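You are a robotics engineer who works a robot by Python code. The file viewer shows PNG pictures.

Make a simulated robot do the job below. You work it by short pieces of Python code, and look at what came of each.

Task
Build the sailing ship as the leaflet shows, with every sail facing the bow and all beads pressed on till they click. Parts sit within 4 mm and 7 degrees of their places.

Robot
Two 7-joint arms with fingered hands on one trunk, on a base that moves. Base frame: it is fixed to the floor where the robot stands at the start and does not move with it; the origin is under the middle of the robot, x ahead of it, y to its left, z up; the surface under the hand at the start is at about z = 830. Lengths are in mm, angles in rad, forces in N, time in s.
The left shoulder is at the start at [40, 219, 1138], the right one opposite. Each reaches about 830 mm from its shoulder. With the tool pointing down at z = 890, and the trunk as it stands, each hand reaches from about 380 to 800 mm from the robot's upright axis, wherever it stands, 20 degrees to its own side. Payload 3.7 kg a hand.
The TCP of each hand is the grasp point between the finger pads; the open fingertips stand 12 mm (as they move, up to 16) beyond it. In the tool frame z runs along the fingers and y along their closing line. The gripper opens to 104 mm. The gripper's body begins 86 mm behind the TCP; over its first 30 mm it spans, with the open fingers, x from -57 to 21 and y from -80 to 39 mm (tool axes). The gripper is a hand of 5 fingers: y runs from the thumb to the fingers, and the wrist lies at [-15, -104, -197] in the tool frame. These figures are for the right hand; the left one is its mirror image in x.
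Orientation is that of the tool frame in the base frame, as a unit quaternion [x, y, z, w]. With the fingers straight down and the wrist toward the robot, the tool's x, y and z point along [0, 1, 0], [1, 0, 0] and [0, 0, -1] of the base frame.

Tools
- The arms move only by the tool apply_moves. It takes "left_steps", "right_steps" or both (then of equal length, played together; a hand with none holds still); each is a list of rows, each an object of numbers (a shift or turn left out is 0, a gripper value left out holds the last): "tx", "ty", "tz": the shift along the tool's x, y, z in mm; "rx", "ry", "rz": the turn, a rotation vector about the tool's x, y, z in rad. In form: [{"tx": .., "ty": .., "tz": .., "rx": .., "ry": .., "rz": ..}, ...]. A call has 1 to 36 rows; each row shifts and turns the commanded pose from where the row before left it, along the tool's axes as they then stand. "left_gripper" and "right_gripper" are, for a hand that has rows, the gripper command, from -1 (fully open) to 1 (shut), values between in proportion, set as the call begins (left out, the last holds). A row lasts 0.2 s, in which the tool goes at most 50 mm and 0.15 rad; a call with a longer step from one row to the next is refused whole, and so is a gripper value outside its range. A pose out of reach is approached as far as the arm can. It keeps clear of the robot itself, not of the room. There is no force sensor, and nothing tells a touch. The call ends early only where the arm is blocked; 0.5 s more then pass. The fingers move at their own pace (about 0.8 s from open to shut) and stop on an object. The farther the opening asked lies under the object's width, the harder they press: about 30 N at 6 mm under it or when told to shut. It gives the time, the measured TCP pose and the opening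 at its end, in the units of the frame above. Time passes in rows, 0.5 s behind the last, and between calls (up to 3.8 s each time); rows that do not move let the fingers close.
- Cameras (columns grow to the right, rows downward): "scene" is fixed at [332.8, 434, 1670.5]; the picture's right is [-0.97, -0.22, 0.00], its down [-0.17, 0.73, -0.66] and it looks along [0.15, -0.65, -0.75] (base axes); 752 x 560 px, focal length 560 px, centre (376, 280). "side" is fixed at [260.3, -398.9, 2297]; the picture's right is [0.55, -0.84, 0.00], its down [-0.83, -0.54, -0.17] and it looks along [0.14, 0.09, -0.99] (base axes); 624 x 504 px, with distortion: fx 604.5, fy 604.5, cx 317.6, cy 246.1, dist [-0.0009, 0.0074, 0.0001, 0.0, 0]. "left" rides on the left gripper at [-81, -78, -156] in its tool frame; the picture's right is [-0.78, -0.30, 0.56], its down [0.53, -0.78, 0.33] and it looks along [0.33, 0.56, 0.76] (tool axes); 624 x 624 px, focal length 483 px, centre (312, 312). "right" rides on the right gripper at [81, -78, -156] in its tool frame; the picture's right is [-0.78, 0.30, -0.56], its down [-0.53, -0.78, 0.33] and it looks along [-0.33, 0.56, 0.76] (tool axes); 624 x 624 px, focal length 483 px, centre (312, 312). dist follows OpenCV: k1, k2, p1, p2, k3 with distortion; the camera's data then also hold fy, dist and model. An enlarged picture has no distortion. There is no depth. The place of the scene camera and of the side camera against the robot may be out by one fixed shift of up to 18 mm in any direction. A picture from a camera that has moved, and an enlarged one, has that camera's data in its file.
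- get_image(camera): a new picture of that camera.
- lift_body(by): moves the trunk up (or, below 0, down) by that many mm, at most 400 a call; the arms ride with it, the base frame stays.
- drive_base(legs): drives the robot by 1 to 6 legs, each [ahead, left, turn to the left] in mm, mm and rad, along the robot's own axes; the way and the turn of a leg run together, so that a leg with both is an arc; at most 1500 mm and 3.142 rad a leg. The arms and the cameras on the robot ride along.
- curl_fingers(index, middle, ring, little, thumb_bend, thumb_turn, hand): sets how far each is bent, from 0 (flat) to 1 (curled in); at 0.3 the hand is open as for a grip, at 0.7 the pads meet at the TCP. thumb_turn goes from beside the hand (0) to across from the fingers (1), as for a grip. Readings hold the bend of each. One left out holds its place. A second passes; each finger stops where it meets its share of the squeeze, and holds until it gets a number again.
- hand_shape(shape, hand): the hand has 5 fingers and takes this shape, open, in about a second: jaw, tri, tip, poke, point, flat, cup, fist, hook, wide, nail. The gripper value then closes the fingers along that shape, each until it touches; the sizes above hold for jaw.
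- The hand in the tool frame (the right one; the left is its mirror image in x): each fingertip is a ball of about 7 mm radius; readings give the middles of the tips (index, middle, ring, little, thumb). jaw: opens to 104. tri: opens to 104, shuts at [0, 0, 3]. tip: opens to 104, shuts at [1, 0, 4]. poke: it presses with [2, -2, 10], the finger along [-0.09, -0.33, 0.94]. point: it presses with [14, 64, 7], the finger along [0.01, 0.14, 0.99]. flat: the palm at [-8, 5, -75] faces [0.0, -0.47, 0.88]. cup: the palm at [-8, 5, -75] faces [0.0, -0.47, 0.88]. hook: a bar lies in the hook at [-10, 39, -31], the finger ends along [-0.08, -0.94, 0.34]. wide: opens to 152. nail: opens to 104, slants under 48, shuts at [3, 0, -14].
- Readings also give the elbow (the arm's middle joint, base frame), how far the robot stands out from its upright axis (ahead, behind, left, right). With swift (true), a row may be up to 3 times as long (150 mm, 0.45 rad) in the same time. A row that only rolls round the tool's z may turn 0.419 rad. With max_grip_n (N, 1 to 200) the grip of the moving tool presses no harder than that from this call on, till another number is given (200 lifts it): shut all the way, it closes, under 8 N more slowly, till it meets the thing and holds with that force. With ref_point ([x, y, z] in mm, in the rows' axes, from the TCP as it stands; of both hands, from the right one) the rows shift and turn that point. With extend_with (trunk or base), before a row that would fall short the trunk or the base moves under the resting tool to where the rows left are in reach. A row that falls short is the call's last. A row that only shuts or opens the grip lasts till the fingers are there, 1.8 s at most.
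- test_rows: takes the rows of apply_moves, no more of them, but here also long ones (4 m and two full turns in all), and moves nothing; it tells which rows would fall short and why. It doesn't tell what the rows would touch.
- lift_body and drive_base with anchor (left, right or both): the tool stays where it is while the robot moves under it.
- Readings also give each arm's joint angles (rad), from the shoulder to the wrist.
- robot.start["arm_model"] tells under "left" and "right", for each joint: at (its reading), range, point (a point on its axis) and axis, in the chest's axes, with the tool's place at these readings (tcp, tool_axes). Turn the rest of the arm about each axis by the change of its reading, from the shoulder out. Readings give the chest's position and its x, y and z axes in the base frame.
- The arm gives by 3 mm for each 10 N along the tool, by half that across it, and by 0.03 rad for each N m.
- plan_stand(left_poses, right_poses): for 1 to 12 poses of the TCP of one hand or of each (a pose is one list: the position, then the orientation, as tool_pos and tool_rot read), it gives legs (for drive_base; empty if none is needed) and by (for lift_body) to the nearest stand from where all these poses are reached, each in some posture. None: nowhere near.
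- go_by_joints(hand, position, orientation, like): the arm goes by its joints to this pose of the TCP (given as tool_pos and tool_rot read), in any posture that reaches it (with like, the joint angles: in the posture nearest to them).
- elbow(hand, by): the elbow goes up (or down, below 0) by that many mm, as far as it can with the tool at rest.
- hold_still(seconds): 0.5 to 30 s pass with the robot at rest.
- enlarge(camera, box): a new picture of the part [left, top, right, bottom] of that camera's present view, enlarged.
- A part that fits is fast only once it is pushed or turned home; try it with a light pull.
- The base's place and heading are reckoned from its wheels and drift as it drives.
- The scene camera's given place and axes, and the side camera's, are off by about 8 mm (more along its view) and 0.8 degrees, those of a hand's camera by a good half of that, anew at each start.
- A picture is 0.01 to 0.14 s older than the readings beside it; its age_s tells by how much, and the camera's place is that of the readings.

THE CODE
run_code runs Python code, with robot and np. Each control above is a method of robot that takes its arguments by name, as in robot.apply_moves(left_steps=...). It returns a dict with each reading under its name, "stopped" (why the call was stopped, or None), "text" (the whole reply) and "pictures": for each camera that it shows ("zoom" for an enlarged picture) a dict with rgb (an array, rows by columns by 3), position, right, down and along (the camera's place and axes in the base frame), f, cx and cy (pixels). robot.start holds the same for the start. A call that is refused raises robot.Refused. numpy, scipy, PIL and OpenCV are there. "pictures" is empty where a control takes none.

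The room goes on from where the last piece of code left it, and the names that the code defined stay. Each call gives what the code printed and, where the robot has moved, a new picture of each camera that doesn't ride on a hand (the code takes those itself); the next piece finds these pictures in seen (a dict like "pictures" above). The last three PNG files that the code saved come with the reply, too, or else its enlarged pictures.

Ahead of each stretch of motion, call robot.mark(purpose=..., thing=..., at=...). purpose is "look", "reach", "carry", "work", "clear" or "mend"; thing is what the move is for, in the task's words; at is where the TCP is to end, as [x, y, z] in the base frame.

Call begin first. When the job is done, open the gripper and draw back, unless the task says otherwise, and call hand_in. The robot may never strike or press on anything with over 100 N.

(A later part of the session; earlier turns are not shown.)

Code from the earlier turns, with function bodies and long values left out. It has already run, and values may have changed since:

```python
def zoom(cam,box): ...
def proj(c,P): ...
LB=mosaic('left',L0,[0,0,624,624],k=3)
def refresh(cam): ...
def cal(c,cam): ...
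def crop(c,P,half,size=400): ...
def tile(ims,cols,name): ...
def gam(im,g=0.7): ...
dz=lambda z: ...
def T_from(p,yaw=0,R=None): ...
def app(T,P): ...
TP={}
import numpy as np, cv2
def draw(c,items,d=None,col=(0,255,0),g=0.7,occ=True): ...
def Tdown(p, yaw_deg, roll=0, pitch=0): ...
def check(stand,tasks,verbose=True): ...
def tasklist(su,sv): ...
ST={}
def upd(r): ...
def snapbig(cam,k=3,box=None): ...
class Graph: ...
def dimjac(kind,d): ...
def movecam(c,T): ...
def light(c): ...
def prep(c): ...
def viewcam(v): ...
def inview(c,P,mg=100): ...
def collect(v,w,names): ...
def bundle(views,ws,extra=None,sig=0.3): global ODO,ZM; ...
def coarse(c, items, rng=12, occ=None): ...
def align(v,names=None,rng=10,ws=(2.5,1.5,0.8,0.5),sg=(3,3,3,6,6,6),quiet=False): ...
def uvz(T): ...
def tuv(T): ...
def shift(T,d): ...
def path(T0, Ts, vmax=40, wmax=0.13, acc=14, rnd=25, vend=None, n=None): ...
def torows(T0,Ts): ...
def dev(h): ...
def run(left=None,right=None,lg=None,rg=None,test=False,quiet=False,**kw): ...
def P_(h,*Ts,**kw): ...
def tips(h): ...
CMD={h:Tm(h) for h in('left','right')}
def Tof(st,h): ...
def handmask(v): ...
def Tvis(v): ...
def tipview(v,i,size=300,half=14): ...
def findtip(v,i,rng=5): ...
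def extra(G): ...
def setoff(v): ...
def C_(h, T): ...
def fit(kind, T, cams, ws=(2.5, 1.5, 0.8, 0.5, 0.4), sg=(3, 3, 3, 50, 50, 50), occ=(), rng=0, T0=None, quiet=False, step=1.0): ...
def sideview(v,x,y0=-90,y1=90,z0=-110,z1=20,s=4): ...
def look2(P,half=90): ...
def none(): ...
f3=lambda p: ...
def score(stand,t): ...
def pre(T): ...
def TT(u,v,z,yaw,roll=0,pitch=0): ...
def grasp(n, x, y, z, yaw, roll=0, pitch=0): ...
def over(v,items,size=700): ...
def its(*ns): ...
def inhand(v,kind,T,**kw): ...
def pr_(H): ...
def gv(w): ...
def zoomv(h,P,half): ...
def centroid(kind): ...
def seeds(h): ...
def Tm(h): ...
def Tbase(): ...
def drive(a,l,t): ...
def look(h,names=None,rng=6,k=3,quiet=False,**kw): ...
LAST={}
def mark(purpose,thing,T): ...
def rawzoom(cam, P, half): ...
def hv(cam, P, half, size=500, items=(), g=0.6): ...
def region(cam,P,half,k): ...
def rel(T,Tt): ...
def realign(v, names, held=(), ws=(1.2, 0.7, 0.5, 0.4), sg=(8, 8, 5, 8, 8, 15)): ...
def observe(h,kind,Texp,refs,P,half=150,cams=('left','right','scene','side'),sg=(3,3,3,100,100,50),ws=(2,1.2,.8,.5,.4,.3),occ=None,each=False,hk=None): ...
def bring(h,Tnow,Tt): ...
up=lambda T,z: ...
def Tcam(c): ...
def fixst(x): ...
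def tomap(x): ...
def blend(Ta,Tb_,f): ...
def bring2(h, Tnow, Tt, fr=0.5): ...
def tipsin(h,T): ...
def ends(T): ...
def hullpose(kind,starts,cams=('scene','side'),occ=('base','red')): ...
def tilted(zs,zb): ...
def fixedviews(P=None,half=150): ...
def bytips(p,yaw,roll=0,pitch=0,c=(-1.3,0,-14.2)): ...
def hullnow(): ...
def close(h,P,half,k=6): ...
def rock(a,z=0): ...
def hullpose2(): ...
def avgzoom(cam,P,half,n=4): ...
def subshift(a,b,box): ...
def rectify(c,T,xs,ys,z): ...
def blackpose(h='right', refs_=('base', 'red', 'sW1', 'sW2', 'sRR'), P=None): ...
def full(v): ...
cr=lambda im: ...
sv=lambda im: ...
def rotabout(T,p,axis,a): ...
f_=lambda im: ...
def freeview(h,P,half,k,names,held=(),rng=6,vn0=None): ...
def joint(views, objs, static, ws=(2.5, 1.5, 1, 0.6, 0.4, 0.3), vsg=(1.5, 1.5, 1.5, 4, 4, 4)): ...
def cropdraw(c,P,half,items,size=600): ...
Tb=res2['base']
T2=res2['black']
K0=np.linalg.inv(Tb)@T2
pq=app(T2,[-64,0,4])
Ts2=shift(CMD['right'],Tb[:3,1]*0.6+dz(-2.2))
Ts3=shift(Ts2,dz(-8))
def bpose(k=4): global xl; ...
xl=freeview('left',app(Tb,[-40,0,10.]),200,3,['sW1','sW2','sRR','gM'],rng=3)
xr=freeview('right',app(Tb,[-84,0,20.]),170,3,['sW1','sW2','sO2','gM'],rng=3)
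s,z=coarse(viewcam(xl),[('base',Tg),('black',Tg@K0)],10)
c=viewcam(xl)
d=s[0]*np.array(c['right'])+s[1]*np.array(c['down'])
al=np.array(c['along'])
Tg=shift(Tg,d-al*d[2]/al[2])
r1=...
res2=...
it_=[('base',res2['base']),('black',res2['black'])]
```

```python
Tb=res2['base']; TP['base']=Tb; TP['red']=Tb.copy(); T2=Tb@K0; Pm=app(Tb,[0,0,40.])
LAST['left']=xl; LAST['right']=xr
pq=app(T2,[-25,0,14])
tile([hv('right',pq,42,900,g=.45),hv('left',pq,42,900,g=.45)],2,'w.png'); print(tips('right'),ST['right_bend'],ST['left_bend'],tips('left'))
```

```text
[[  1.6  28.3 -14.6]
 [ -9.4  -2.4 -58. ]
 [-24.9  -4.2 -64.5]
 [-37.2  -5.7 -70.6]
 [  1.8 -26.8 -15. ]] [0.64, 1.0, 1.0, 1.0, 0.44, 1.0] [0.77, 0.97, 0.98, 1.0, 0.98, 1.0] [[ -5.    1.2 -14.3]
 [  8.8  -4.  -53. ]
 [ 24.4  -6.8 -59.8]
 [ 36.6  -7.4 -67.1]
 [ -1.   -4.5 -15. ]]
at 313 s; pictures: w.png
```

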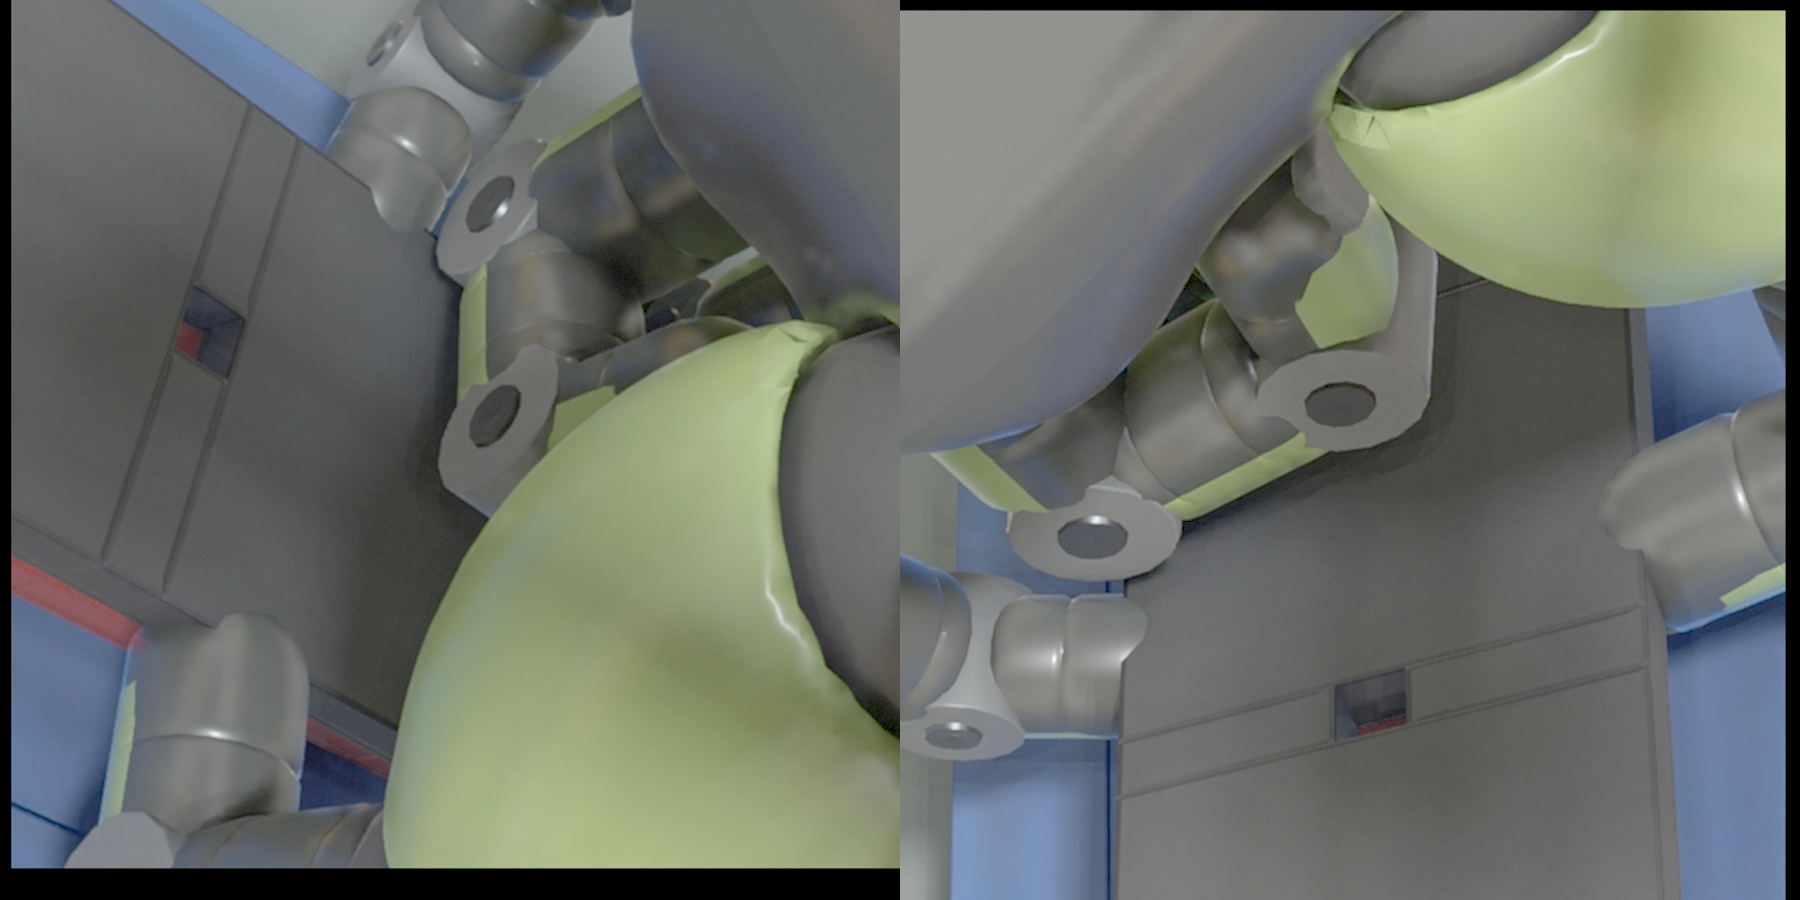

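```python
def ccam(cam,P,half,size):
    z=rawzoom(cam,P,half); z['vn']=LAST[cam]['vn']; return crop(viewcam(z),P,half,size)
def ray(c,uv):
    d=np.array(c['along'])+(uv[0]-c['cx'])/c['f']*np.array(c['right'])+(uv[1]-c['cy'])/c['f']*np.array(c['down']); return np.array(c['position']),d/np.linalg.norm(d)
def tri2(pairs):
    A=np.zeros((3,3));b=np.zeros(3)
    for c,uv in pairs:
        o,d=ray(c,uv); Mx=np.eye(3)-np.outer(d,d); A+=Mx; b+=Mx@o
    return np.linalg.solve(A,b)
cR=ccam('right',pq,42,900); cL=ccam('left',pq,42,900)
for n,a_,b_ in(('PIP',(490,203),(193,537)),('DIP',(493,415),(440,404)),('hole',(243,320),(435,687))):
    P=tri2([(cR,a_),(cL,b_)]); print(n,'plank',app(np.linalg.inv(T2),P),'tool',app(np.linalg.inv(Tvis(xr)),P),proj(cR,P),proj(cL,P))
none()
```

```text
PIP plank [-30.66  23.07  18.64] tool [ -3.12  25.19 -29.74] [490.74 203.01] [193.31 537.69]
DIP plank [-33.55  -3.69  28.68] tool [ -2.01  -1.54 -40.22] [494.46 415.04] [440.56 405.29]
hole plank [-46.81   3.43   7.52] tool [ 13.17   4.87 -20.15] [244.39 319.74] [435.87 688.11]
at 315 s; pictures: n.png
```

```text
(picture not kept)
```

```python
Tq0=shift(CMD['right'],dz(6))
Tq1=TT(*(uvz(Tb@T_from([-66,0,0]))[:2]),861.3+28+10,4.2)
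print(tuv(Tq1))
mark('mend','black hull',Tq1)
run(right=P_('right',Tq0,vmax=4,acc=3),rg=gv(56))
run(right=P_('right',shift(Tq0,dz(22)),Tq1,vmax=20,acc=10,rnd=8))
upd(robot.hand_shape(shape='tri',hand='right')); print(tips('right'))
run(right=[CMD['right']],rg=gv(56)); print(tips('right'))
xr=freeview('right',app(Tb,[-64,0,20.]),130,3,['sW1','sW2','sO2','base','gM'],[('black',T2)],rng=3); LAST['right']=xr; setoff(xr)
print(app(np.linalg.inv(T2)@Tvis(xr),tips('right')))
pq=app(T2,[-64,0,4])
tile([draw(dict(ccam('right',pq,70,800),mask=None),[('base',Tb),('black',T2)],g=.5),hv('left',pq,70,800)],2,'w.png')
```

```text
[ 518.93 -278.67  899.3     4.2 ]
right t 317.4 rows 3 cmd [ 517.56 -312.5   871.02    1.72] dev [-1.36 -0.2   1.68  1.82  3.84 -1.28] w 57.6
right t 318.9 rows 5 cmd [ 518.93 -278.67  899.3     4.2 ] dev [-0.83  0.48  2.   -2.39  3.78  1.43] w 57.6
[[  7.7  58.    3.2]
 [ -8.4  51.5   3.9]
 [-24.8  -6.9 -54.6]
 [-36.4  -8.1 -62.4]
 [  1.8 -57.4   2.2]]
right t 321.9 rows 1 cmd [ 518.93 -278.67  899.3     4.2 ] dev [-0.71  0.21  1.7  -2.39  3.78 -1.35] w 57.5
[[  8.3  35.3   3.9]
 [ -9.2  35.9   4.3]
 [-24.8  -6.9 -54.6]
 [-36.4  -8.1 -62.4]
 [ -0.1 -36.7   2.8]]
  right vn [ 1.37 -1.29  1.41  1.07  0.69 -0.46] n 332 mad 0.054
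[[-75.57  35.03  11.63]
 [-58.1   35.7   12.71]
 [-47.36  -7.05  72.72]
 [-36.46  -8.2   81.48]
 [-67.   -36.94  13.44]]
at 331 s; pictures: scene, side, w.png
```

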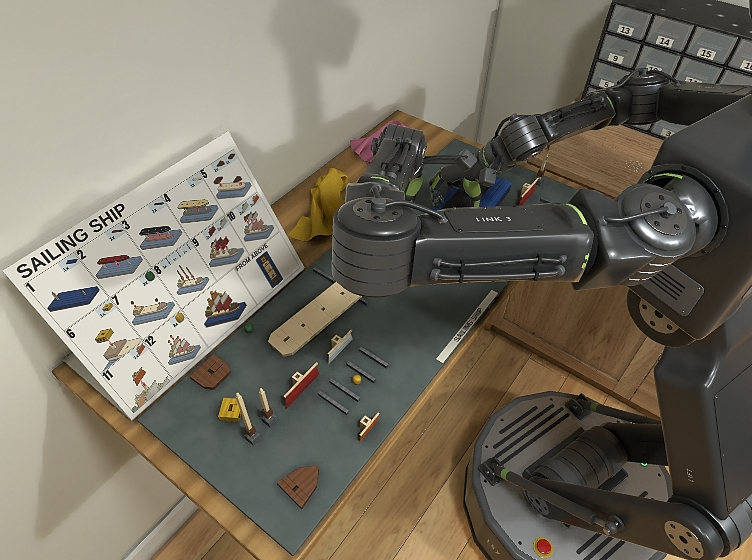

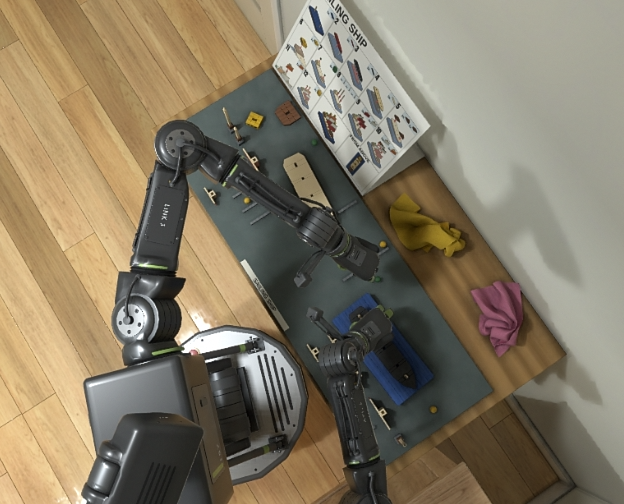

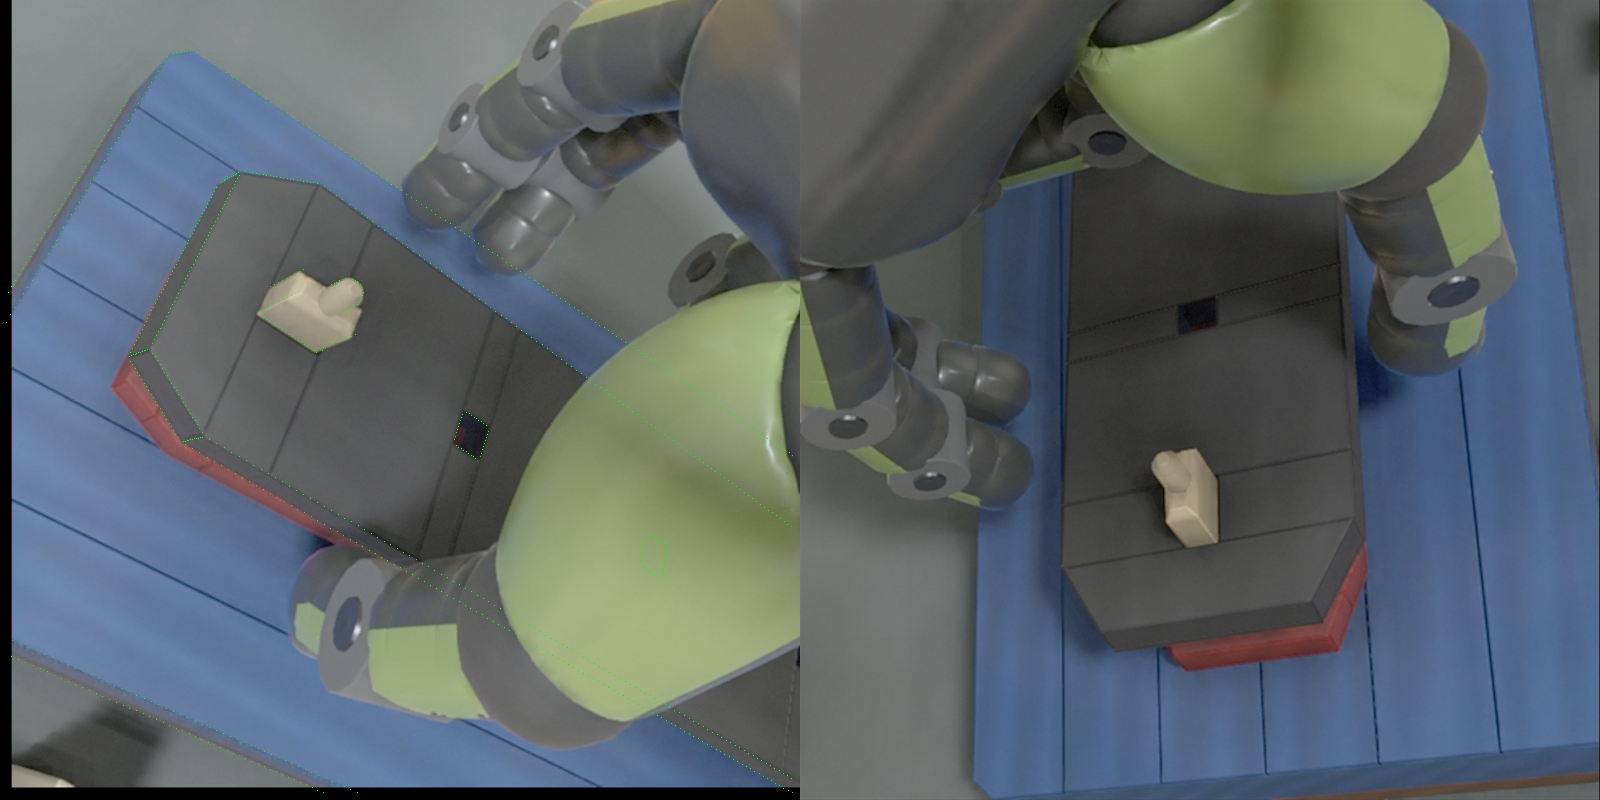

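```python
Tq2=shift(CMD['right'],dz(-7.6)+0.6*Tb[:3,1]); Tq3=shift(Tq2,dz(-8))
mark('mend','black hull',Tq3)
run(right=P_('right',Tq2,vmax=5,acc=3))
run(right=[CMD['right']],rg=1,max_grip_n=30); print(tips('right')[[0,1,4]])
run(right=P_('right',Tq3,vmax=2,acc=1.5)+[Tq3]*3); print(tips('right')[[0,1,4]])
def bpose():
    global xr,xl
    xr=freeview('right',app(Tb,[-84,0,20.]),110,3,['sW1','sW2','sO2','base','gM'],[('black',T2)],rng=2,vn0=xr['vn']); LAST['right']=xr
    r=joint([xr],dict(base=['base',Tb,(1,1,.05,.3,.3,10),None],black=['black',K0,(.2,.2,8,60,60,2),'base']),['sW1','sO2','gM'],ws=(2,1.2,.7,.5,.3))
    print('black',rel(r['black'],r['base']),app(np.linalg.inv(r['base'])@r['black'],[[-90,0,0],[82,0,0]])[:,2]); print('tips',app(np.linalg.inv(r['black'])@Tvis(xr),tips('right'))[[0,1,4]]); return r
r=bpose()
tile([draw(dict(ccam('right',pq,70,800),mask=None),[('base',r['base']),('black',r['black'])],g=.5),hv('left',pq,70,800)],2,'w.png')
```

```text
right t 333.0 rows 3 cmd [ 519.52 -278.62  891.7     4.2 ] dev [-1.48 -0.45  1.4  -2.39  3.78  1.43] w 57.5
right t 334.4 rows 1 cmd [ 519.52 -278.62  891.7     4.2 ] dev [-1.66 -0.53  1.1  -2.39  3.78  1.43] w 40.9
[[  9.4  26.8   4.2]
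 [ -9.5  26.9   3.7]
 [  0.4 -30.3   3.2]]
right t 336.5 rows 8 cmd [ 519.52 -278.62  883.7     4.2 ] dev [-0.59  0.26  7.9   1.03  1.71 -1.35] w 35.9
[[  9.1  25.8   3.7]
 [ -9.3  26.6   3.9]
 [  0.4 -30.3   3.2]]
  right vn [ 0.16 -1.83  1.3   2.17  1.32 -0.97] n 272 mad 0.052
base d [ 0.44  0.41 -0.    0.01 -0.01  5.03] sd [0.08 0.09 0.05 0.3  0.29 1.09]
black d [-0.09  0.13 -0.54 10.34  1.38  0.92] sd [0.12 0.12 0.27 6.78 2.75 1.19]
black [-0.42  0.33 17.51  7.39 84.66 -0.66] [25.12 10.57]
tips [[-76.56  26.53   2.88]
 [-58.21  27.38   4.22]
 [-67.79 -29.54   4.41]]
at 346 s; pictures: scene, side, w.png
```

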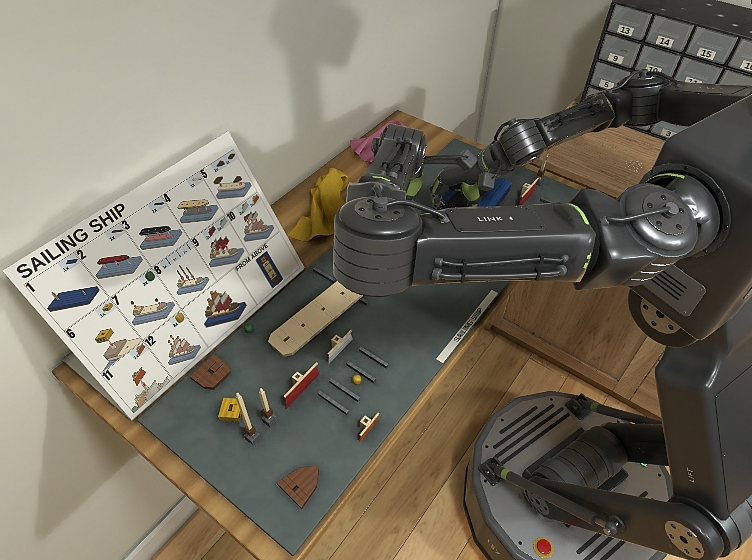

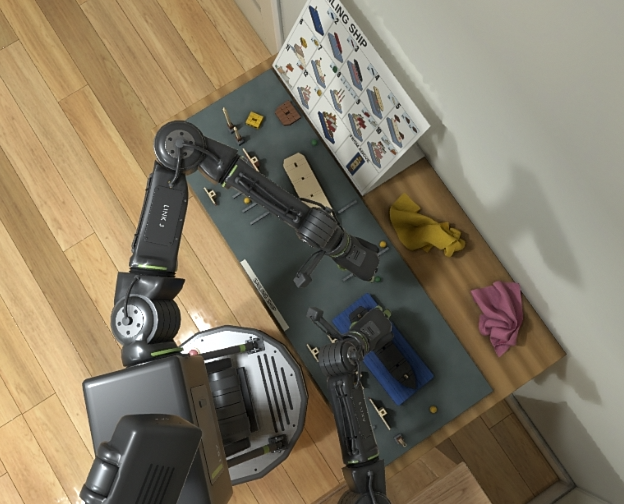

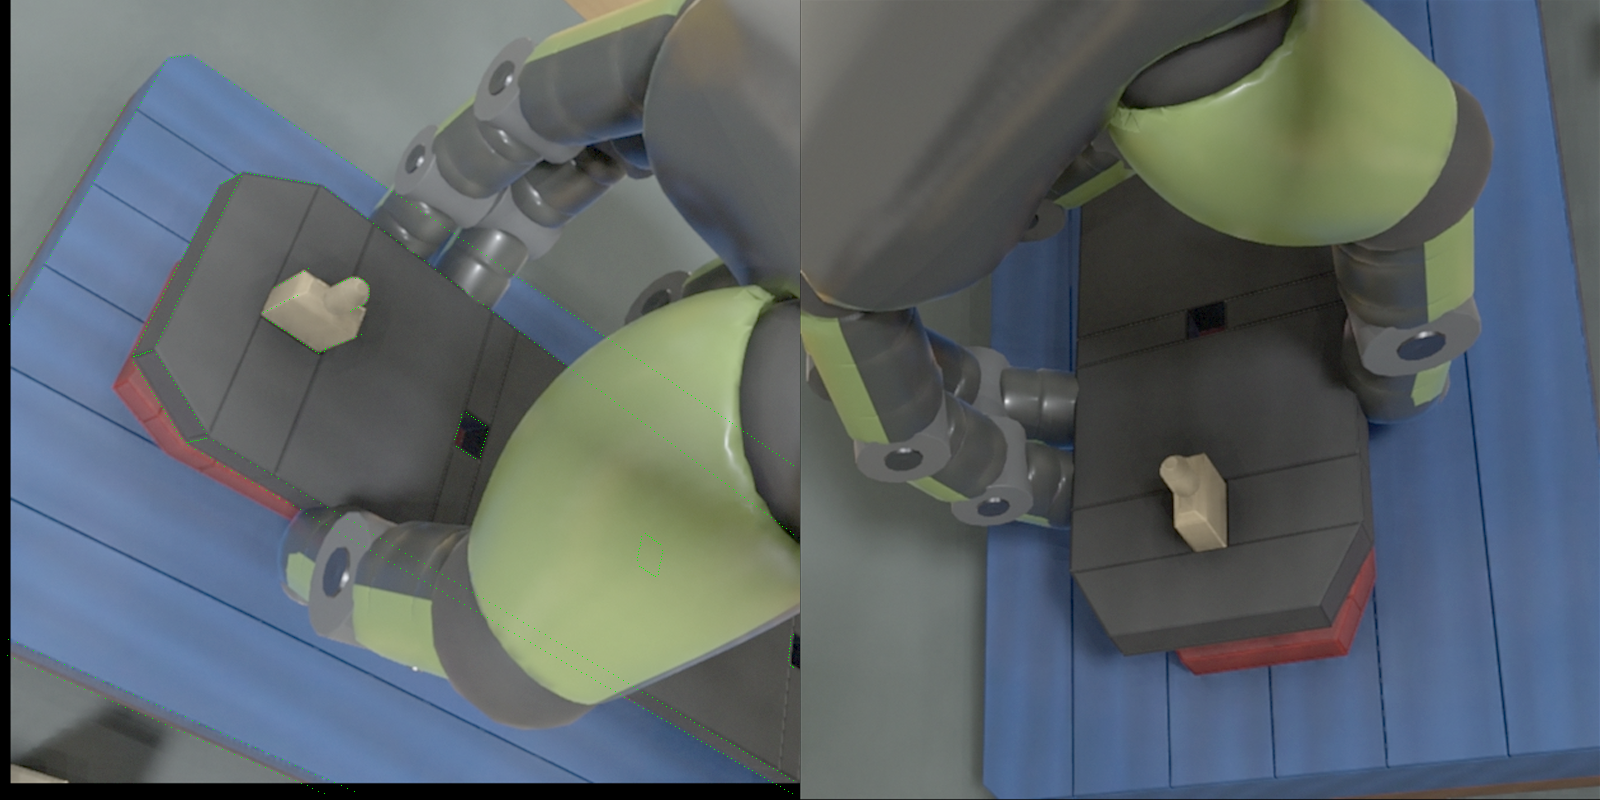

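```python
Pz=app(T2,[-95,0,8.])
def lz():
    return np.mean([zoom('left',LB)['rgb'].astype(np.float32) for i in range(2)],0)
b_=refresh('left'); uv=proj(cal(b_,'left'),Pz); LB=[int(uv[0]-70),int(uv[1]-70),int(uv[0]+70),int(uv[1]+70)]; print(LB)
B0=lz()
r=upd(robot.hold_still(seconds=5)); print(ST['time'],dev('right'),ST['right_width'],tips('right')[[0,1,4]])
B1=lz()
d=np.clip(128+4*(B1-B0),0,255).astype(np.uint8)
tile([gam(B1.astype(np.uint8),.5),d],2,'w.png')
```

```text
[395, 200, 535, 340]
354.4 [-0.39 -0.2   7.9  -1.03 -1.71  1.43] 35.9 [[  9.1  25.8   3.7]
 [ -7.2  25.8   4.8]
 [  0.5 -29.9   2.9]]
at 356 s; pictures: scene, side, w.png
```

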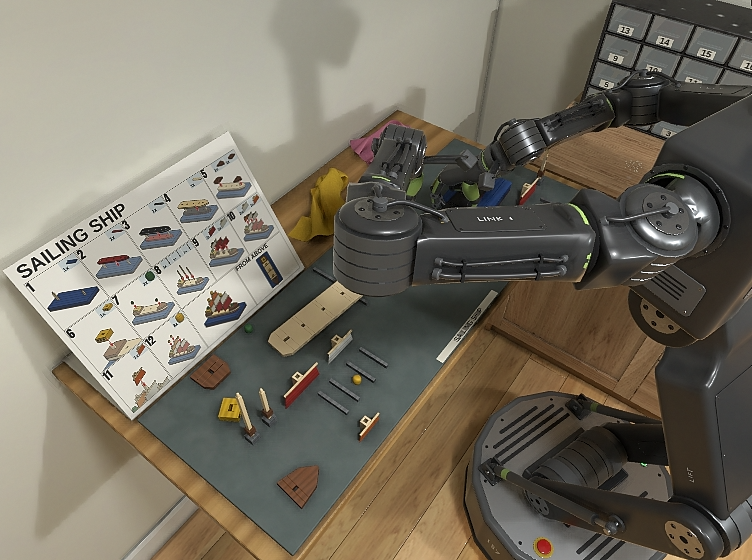

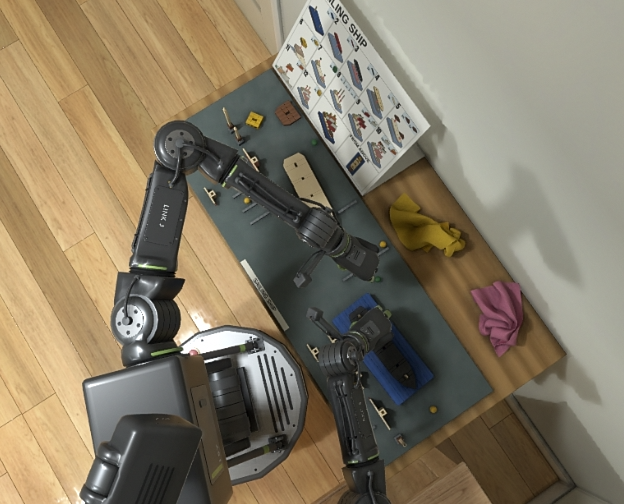

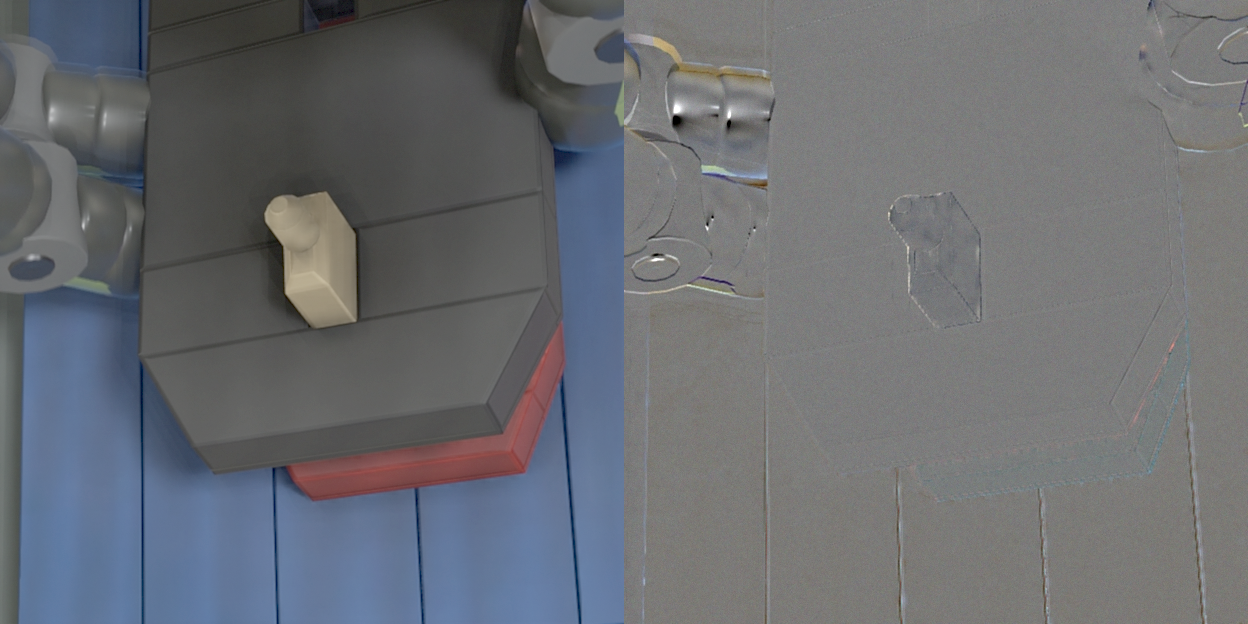

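```python
Tb=r['base'] if 'base' in r else Tb
r=joint([xr],dict(base=['base',Tb,(1,1,.05,.3,.3,10),None],black=['black',K0,(.01,.01,.01,.1,.1,.1),'base']),['sW1','sO2','gM'],ws=(1.2,.7,.5,.3))
Tb=r['base']; TP['base']=Tb; TP['red']=Tb.copy(); T2=Tb@K0; print(uvz(Tb)); yawb=uvz(Tb)[3]
def ship(x,y,z,yaw,roll=0,pitch=0): return Tdown(app(Tb,[x,y,z]),yawb+yaw-23.5,roll,pitch)   # yaw relative to the ship's x
Tg1=ship(66,0,15.5+3.6+10-1.5,90)     # right, 10 mm above the grip
Tg0=ship(-22,0,7+3+32-2.5,-90)        # left, 32 mm above the base
print(tuv(Tg1),tuv(Tg0))
Tu=shift(CMD['right'],dz(6.5))
sr=path(Tu,[shift(Tu,dz(4)),shift(Tg1,dz(6)),Tg1],vmax=30,acc=10,rnd=6)
sl=path(CMD['left'],[TT(535,-260,955,-140),shift(Tg0,dz(30)),Tg0],vmax=40,wmax=0.145,acc=14,rnd=20)
print(len(sr),len(sl))
n=max(len(sr),len(sl)); sr+= [sr[-1]]*(n-len(sr))
print(robot.test_rows(right_steps=torows(CMD['right'],sr),left_steps=torows(CMD['left'],sl))['text']); none()
```

```text
base d [ 0.2   0.46 -0.    0.06  0.02  4.92] sd [0.06 0.07 0.05 0.3  0.29 0.74]
black d [-0.   -0.   -0.    0.   -0.01  0.02] sd [0.01 0.01 0.01 0.1  0.1  0.1 ]
[ 524.21 -344.66  861.25  -85.54]
[ 529.34 -410.45  888.86    4.46] [ 522.5  -322.72  900.74 -175.54]
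8 18
every row is in reach
left fingertips at the last pose, as now bent (base frame): [[349.0, -497.0, 917.0], [351.0, -511.0, 956.0], [347.0, -528.0, 964.0], [346.0, -539.0, 969.0], [353.0, -503.0, 918.0]]
right fingertips at the last pose, as now bent (base frame): [[348.0, -587.0, 886.0], [342.0, -605.0, 886.0], [309.0, -610.0, 956.0], [304.0, -621.0, 962.0], [293.0, -577.0, 888.0]]
at 358 s; pictures: scene, side, n.png
```

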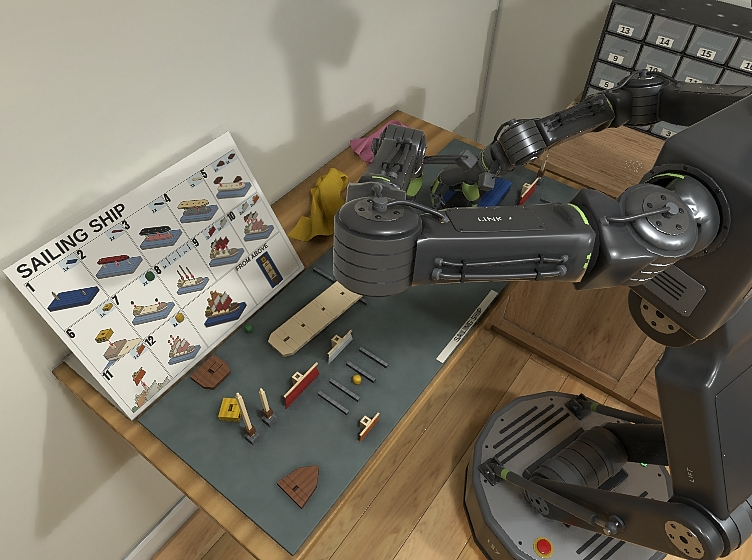

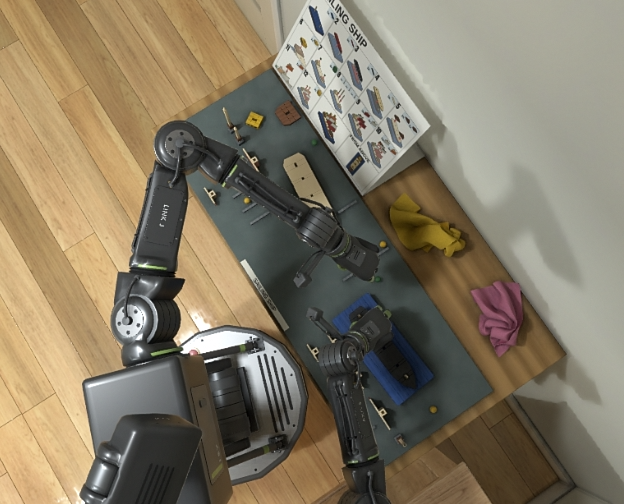

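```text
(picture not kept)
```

```python
mark('mend','black hull',Tg1)
run(right=P_('right',Tu,vmax=5,acc=4))
run(right=[CMD['right']],rg=gv(60))
upd(robot.hand_shape(shape='jaw',hand='left'))
run(right=P_('right',shift(Tu,dz(5)),shift(Tg1,dz(6)),Tg1,vmax=30,acc=10,rnd=6),left=sl,lg=gv(62))
print(tips('left'),tips('right'))
xr=freeview('right',app(Tb,[40,0,10.]),130,3,['sW2','sRR','base','yR'],[('black',T2)],rng=3); LAST['right']=xr; setoff(xr)
xl=freeview('left',app(Tb,[-50,0,10.]),130,3,['sW1','sW2','sO2','base'],[('black',T2)],rng=3); LAST['left']=xl; setoff(xl)
r=joint([xr,xl],dict(base=['base',Tb,(1,1,.05,.3,.3,10),None],black=['black',K0,(.2,.2,3,20,20,2),'base']),['sW1','sO2','sW2','sRR'],ws=(1.2,.7,.5,.3))
print('right tips in plank',app(np.linalg.inv(r['black'])@Tvis(xr),tips('right'))[[0,1,4]]); print('left tips in base',app(np.linalg.inv(r['base'])@Tvis(xl),tips('left')))
it_=[('base',r['base']),('black',r['black'])]
tile([over(v,it_,900) for v in [xr,xl]],2,'w.png')
```

```text
right t 359.4 rows 3 cmd [ 519.52 -278.62  890.2     4.2 ] dev [-1.52 -0.36  2.5  -1.71  1.03  3.06] w 35.5
right t 361.0 rows 1 cmd [ 519.52 -278.62  890.2     4.2 ] dev [-1.13  0.24  0.4  -2.39  3.78  0.28] w 61.0
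left t 367.2 rows 18 cmd [ 522.5  -322.72  900.74 -175.54] dev [-0.75  1.52  3.36  4.81  4.11  6.9 ] w 62.8
right t 367.2 rows 18 cmd [ 529.34 -410.45  888.86    4.46] dev [-0.86 -1.7   1.64 -1.37  5.49  1.32] w 61.0
[[ -6.   39.6   3.7]
 [ 11.   38.8   4.1]
 [ 26.8  38.9  -0.6]
 [ 43.3  41.2 -12.6]
 [ -0.6 -39.2   3.1]] [[  8.3  37.5   4. ]
 [ -8.7  38.2   3.6]
 [-25.2  -7.8 -56.1]
 [-36.7  -7.9 -61.2]
 [  0.8 -39.1   2.4]]
  right vn [ 2.1  -0.03  0.03  6.69 -0.14 -0.16] n 105 mad 0.042
  left vn [ 0.46  0.3  -0.98 -1.1   3.03 -3.71] n 607 mad 0.067
base d [-0.25 -0.29 -0.01  0.05 -0.03 -3.8 ] sd [0.08 0.05 0.05 0.29 0.29 0.72]
black d [-0.11  0.09 -0.17 10.39 -1.81  2.64] sd [0.08 0.07 0.16 3.84 1.51 0.86]
right tips in plank [[ 56.95  38.21  11.93]
 [ 73.85  39.08  13.73]
 [ 64.98 -38.29  15.05]]
left tips in base [[-29.22 -37.22  38.25]
 [-12.24 -36.23  37.78]
 [  3.58 -36.13  42.42]
 [ 20.15 -38.17  54.37]
 [-24.71  41.64  38.39]]
at 367 s; pictures: scene, side, w.png
```

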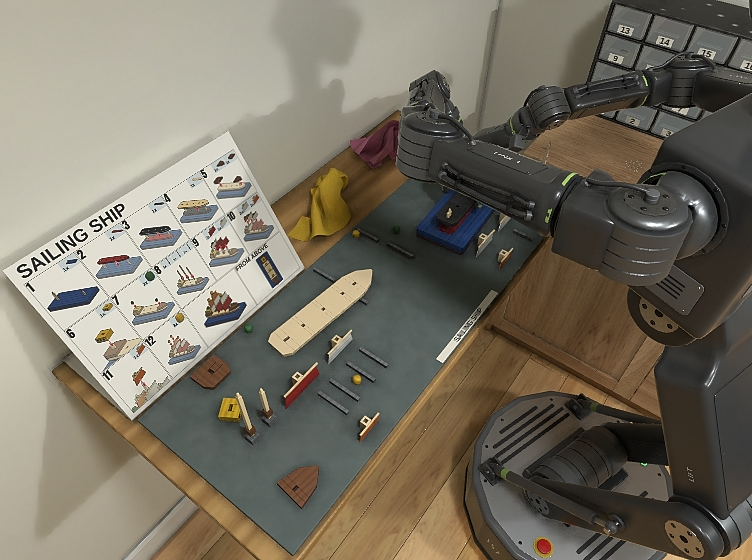

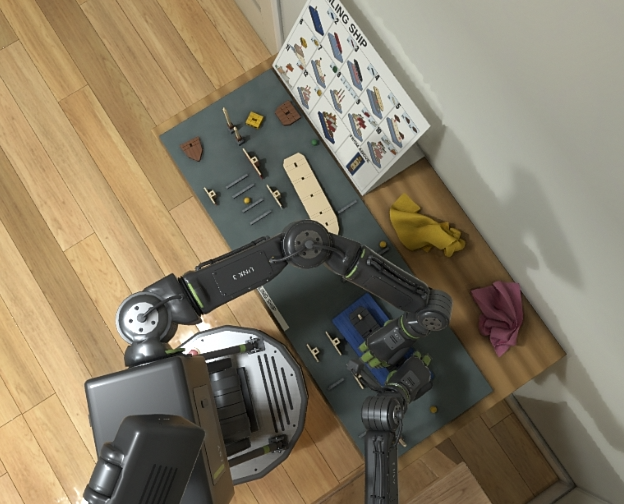

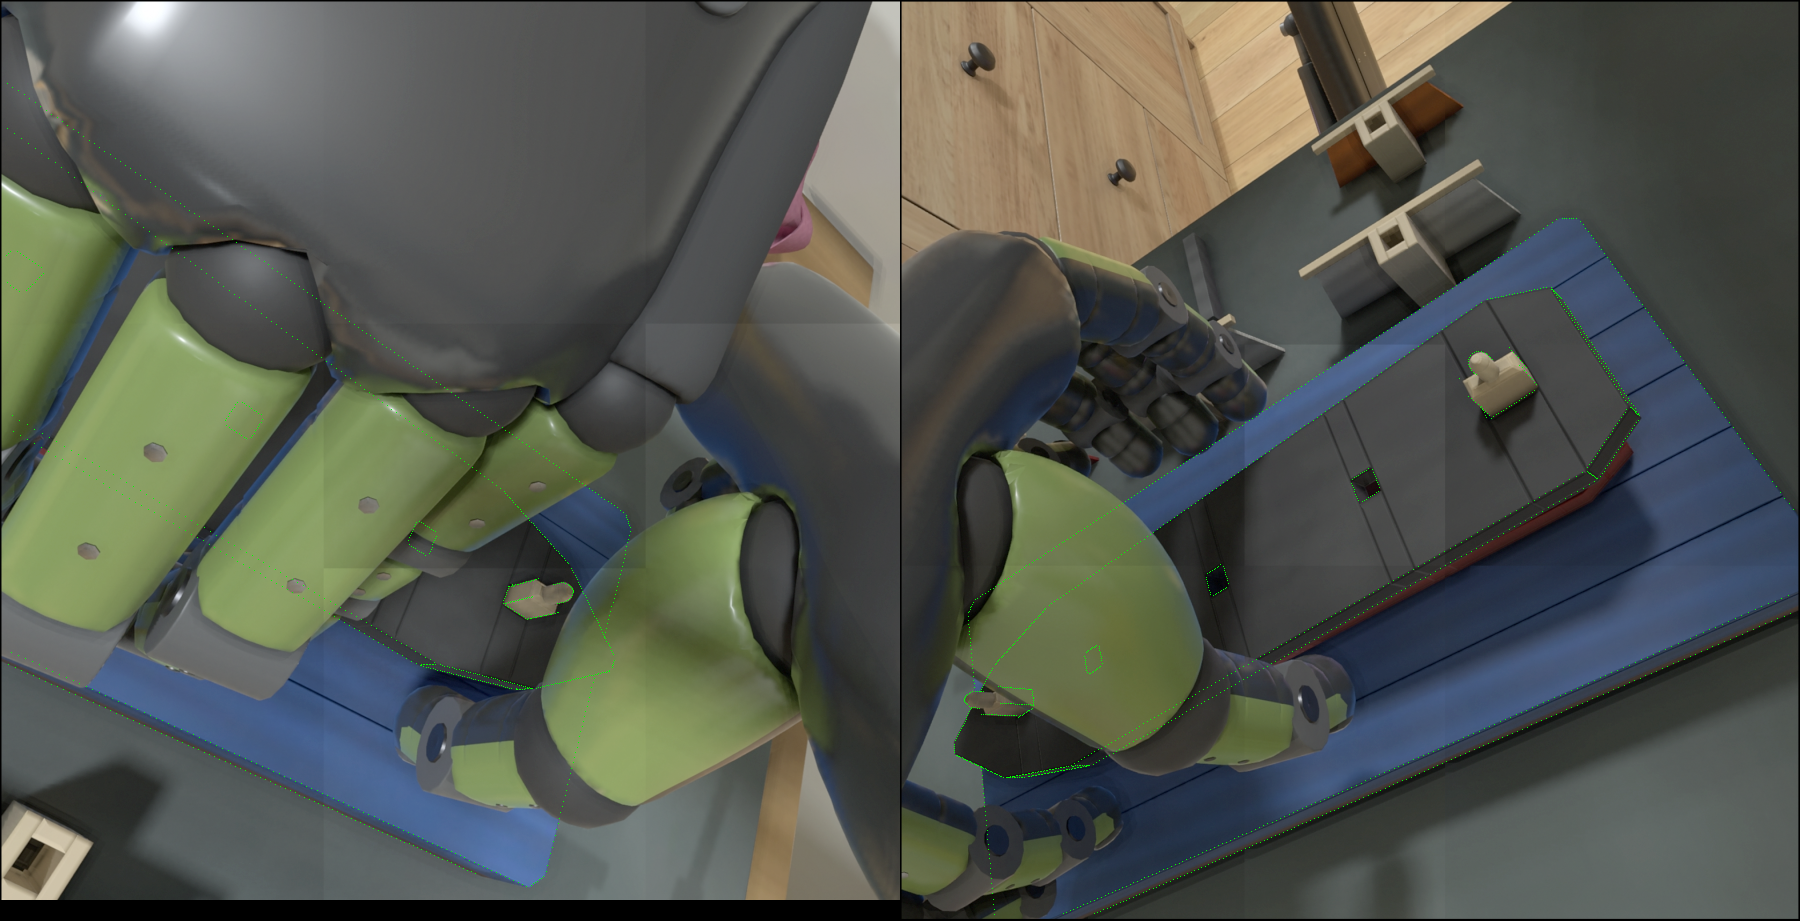

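```python
Tb=r['base']; TP['base']=Tb; TP['red']=Tb.copy(); T2=Tb@K0
Th0=shift(CMD['left'],dz(-31)-2*Tb[:3,1]); Th1=shift(Th0,dz(-8))
Tg2=rotabout(shift(CMD['right'],dz(-10.4)-0.3*Tb[:3,1]),app(T2,[65,0,3.2]),Tb[:3,1],0.083)
mark('mend','black hull',Tg2)
run(left=P_('left',Th0,Th1,vmax=12,acc=6,vend=2.5,rnd=2),right=P_('right',Tg2,vmax=5,wmax=.03,acc=3))
run(right=[CMD['right']],rg=1,max_grip_n=30)
print(tips('left'),tips('right')[[0,1,4]])
xl=freeview('left',app(Tb,[-20,0,10.]),160,3,['sW1','sW2','sO2','base'],[('black',T2)],rng=3,vn0=xl['vn']); LAST['left']=xl
xr=freeview('right',app(Tb,[40,0,10.]),130,3,['sW2','sRR','base'],[('black',T2)],rng=2,vn0=xr['vn']); LAST['right']=xr
print('right tips in plank',app(np.linalg.inv(T2)@Tvis(xr),tips('right'))[[0,1,4]]); print('left tips in base',app(np.linalg.inv(Tb)@Tvis(xl),tips('left')))
it_=[('base',Tb),('black',T2)]
tile([over(v,it_,900) for v in [xr,xl]],2,'w.png')
```

```text
left t 369.0 rows 7 cmd [ 520.5  -322.87  861.74 -175.54] dev [-1.86  0.54 12.36 -2.05  8.24  6.9 ] w 62.5
right t 369.0 rows 7 cmd [ 529.05 -410.59  878.33    4.46] dev [-1.46  0.23  1.67 -2.16  3.74 -0.15] w 61.0
right t 370.3 rows 1 cmd [ 529.05 -410.59  878.33    4.46] dev [-1.35 -0.27  1.17 -2.16  3.74 -0.15] w 41.5
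[[ -6.   39.6   3.7]
 [ 11.3  38.2   3.8]
 [ 26.8  38.9  -0.6]
 [ 41.7  37.9 -11.1]
 [ -0.4 -39.3   2.6]] [[  9.2  28.2   4. ]
 [ -7.6  26.3   2.8]
 [ -0.3 -29.4   3. ]]
  left vn [ 1.25  1.3  -1.28 -0.05  0.32 -0.47] n 600 mad 0.044
  right vn [ 1.11 -1.65  0.05  1.87  0.65 -0.19] n 102 mad 0.019
right tips in plank [[ 56.03  28.55   3.02]
 [ 72.84  26.78   4.29]
 [ 65.98 -28.97   4.05]]
left tips in base [[-28.89 -40.03   8.81]
 [-11.61 -38.46   8.73]
 [  3.89 -39.01  13.14]
 [ 18.77 -37.87  23.66]
 [-24.06  38.92   9.92]]
at 370 s; pictures: scene, side, w.png
```

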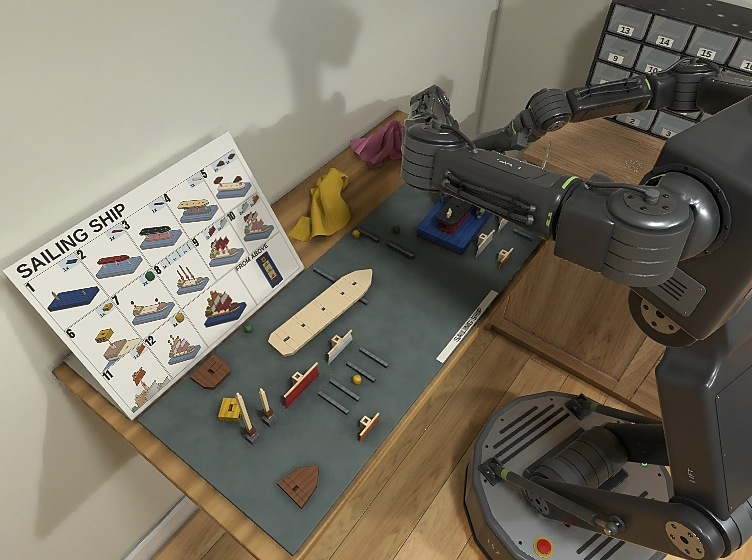

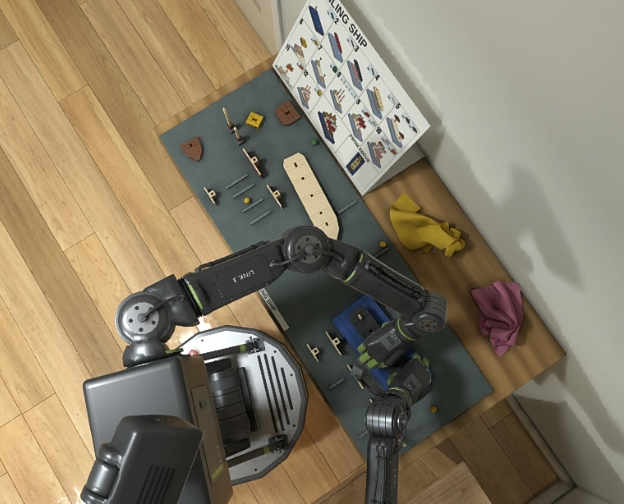

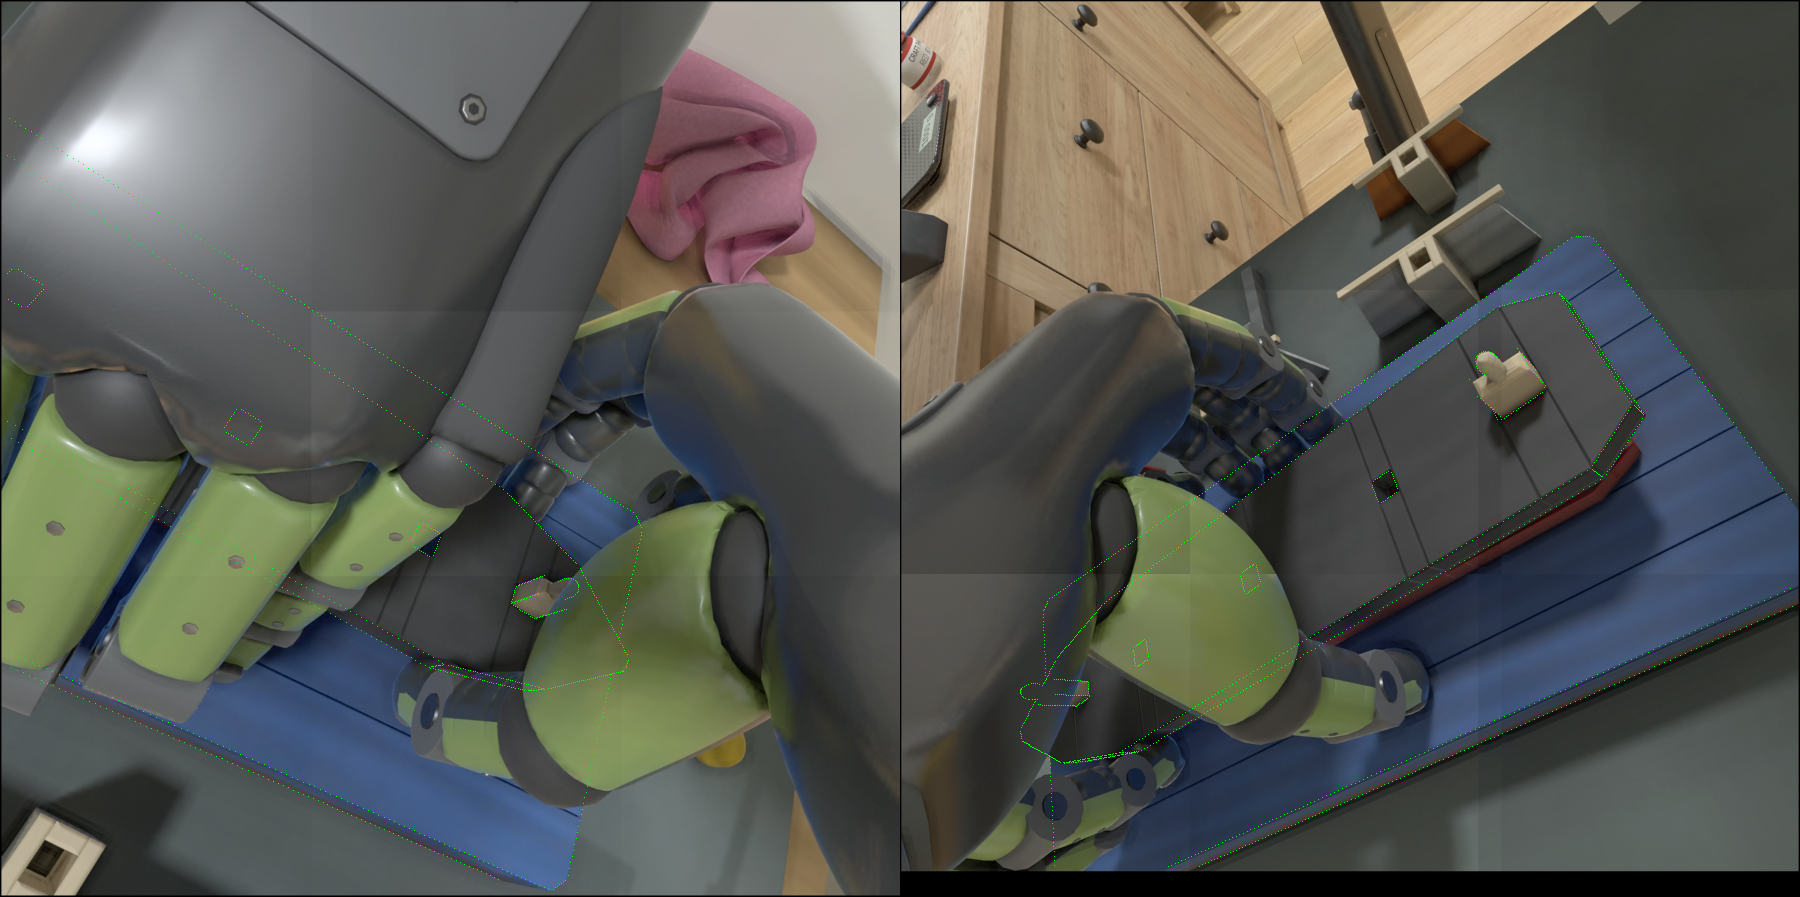

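```python
Tlev=Tb@T_from([0,0,25.6]); Tg3=Tlev@np.linalg.inv(T2)@CMD['right']; Th2=shift(CMD['left'],dz(-13))
print(tuv(Tg3))
mark('mend','black hull',Tg3)
run(left=P_('left',Th2,vmax=3,acc=2),right=P_('right',Tg3,vmax=2,wmax=.013,acc=1.0))
print(tips('left')[[0,1,4]],tips('right')[[0,1,4]],ST['right_width'])
xl=freeview('left',app(Tb,[-20,0,10.]),160,3,['sW1','sW2','sO2'],rng=3,vn0=xl['vn']); LAST['left']=xl
xr=freeview('right',app(Tb,[40,0,10.]),130,3,['sW2','sRR','base'],[('black',T2)],rng=2,vn0=xr['vn']); LAST['right']=xr
tile([over(v,it_,900) for v in [xr,xl]],2,'w.png')
```

```text
[ 528.93 -410.73  891.44    4.53]
left t 372.3 rows 9 cmd [ 520.5  -322.87  848.74 -175.54] dev [-0.34 -1.2  24.86 -1.03 -1.71  5.74] w 58.4
right t 372.3 rows 9 cmd [ 528.93 -410.73  891.44    4.53] dev [-2.34 -2.35 -7.74 -2.34  6.72  0.04] w 33.8
[[ -5.8  37.4   3.5]
 [ 10.6  36.7   3. ]
 [ -1.3 -36.2   2.9]] [[  9.2  28.2   4. ]
 [ -8.4  26.    3.7]
 [ -0.7 -28.    2.8]] 33.8
  left vn [ 0.58  2.12 -1.74 -0.94  0.34 -1.78] n 386 mad 0.052
  right vn [ 0.57 -0.93  1.71  1.85  2.54  0.1 ] n 104 mad 0.028
at 372 s; pictures: scene, side, w.png
```

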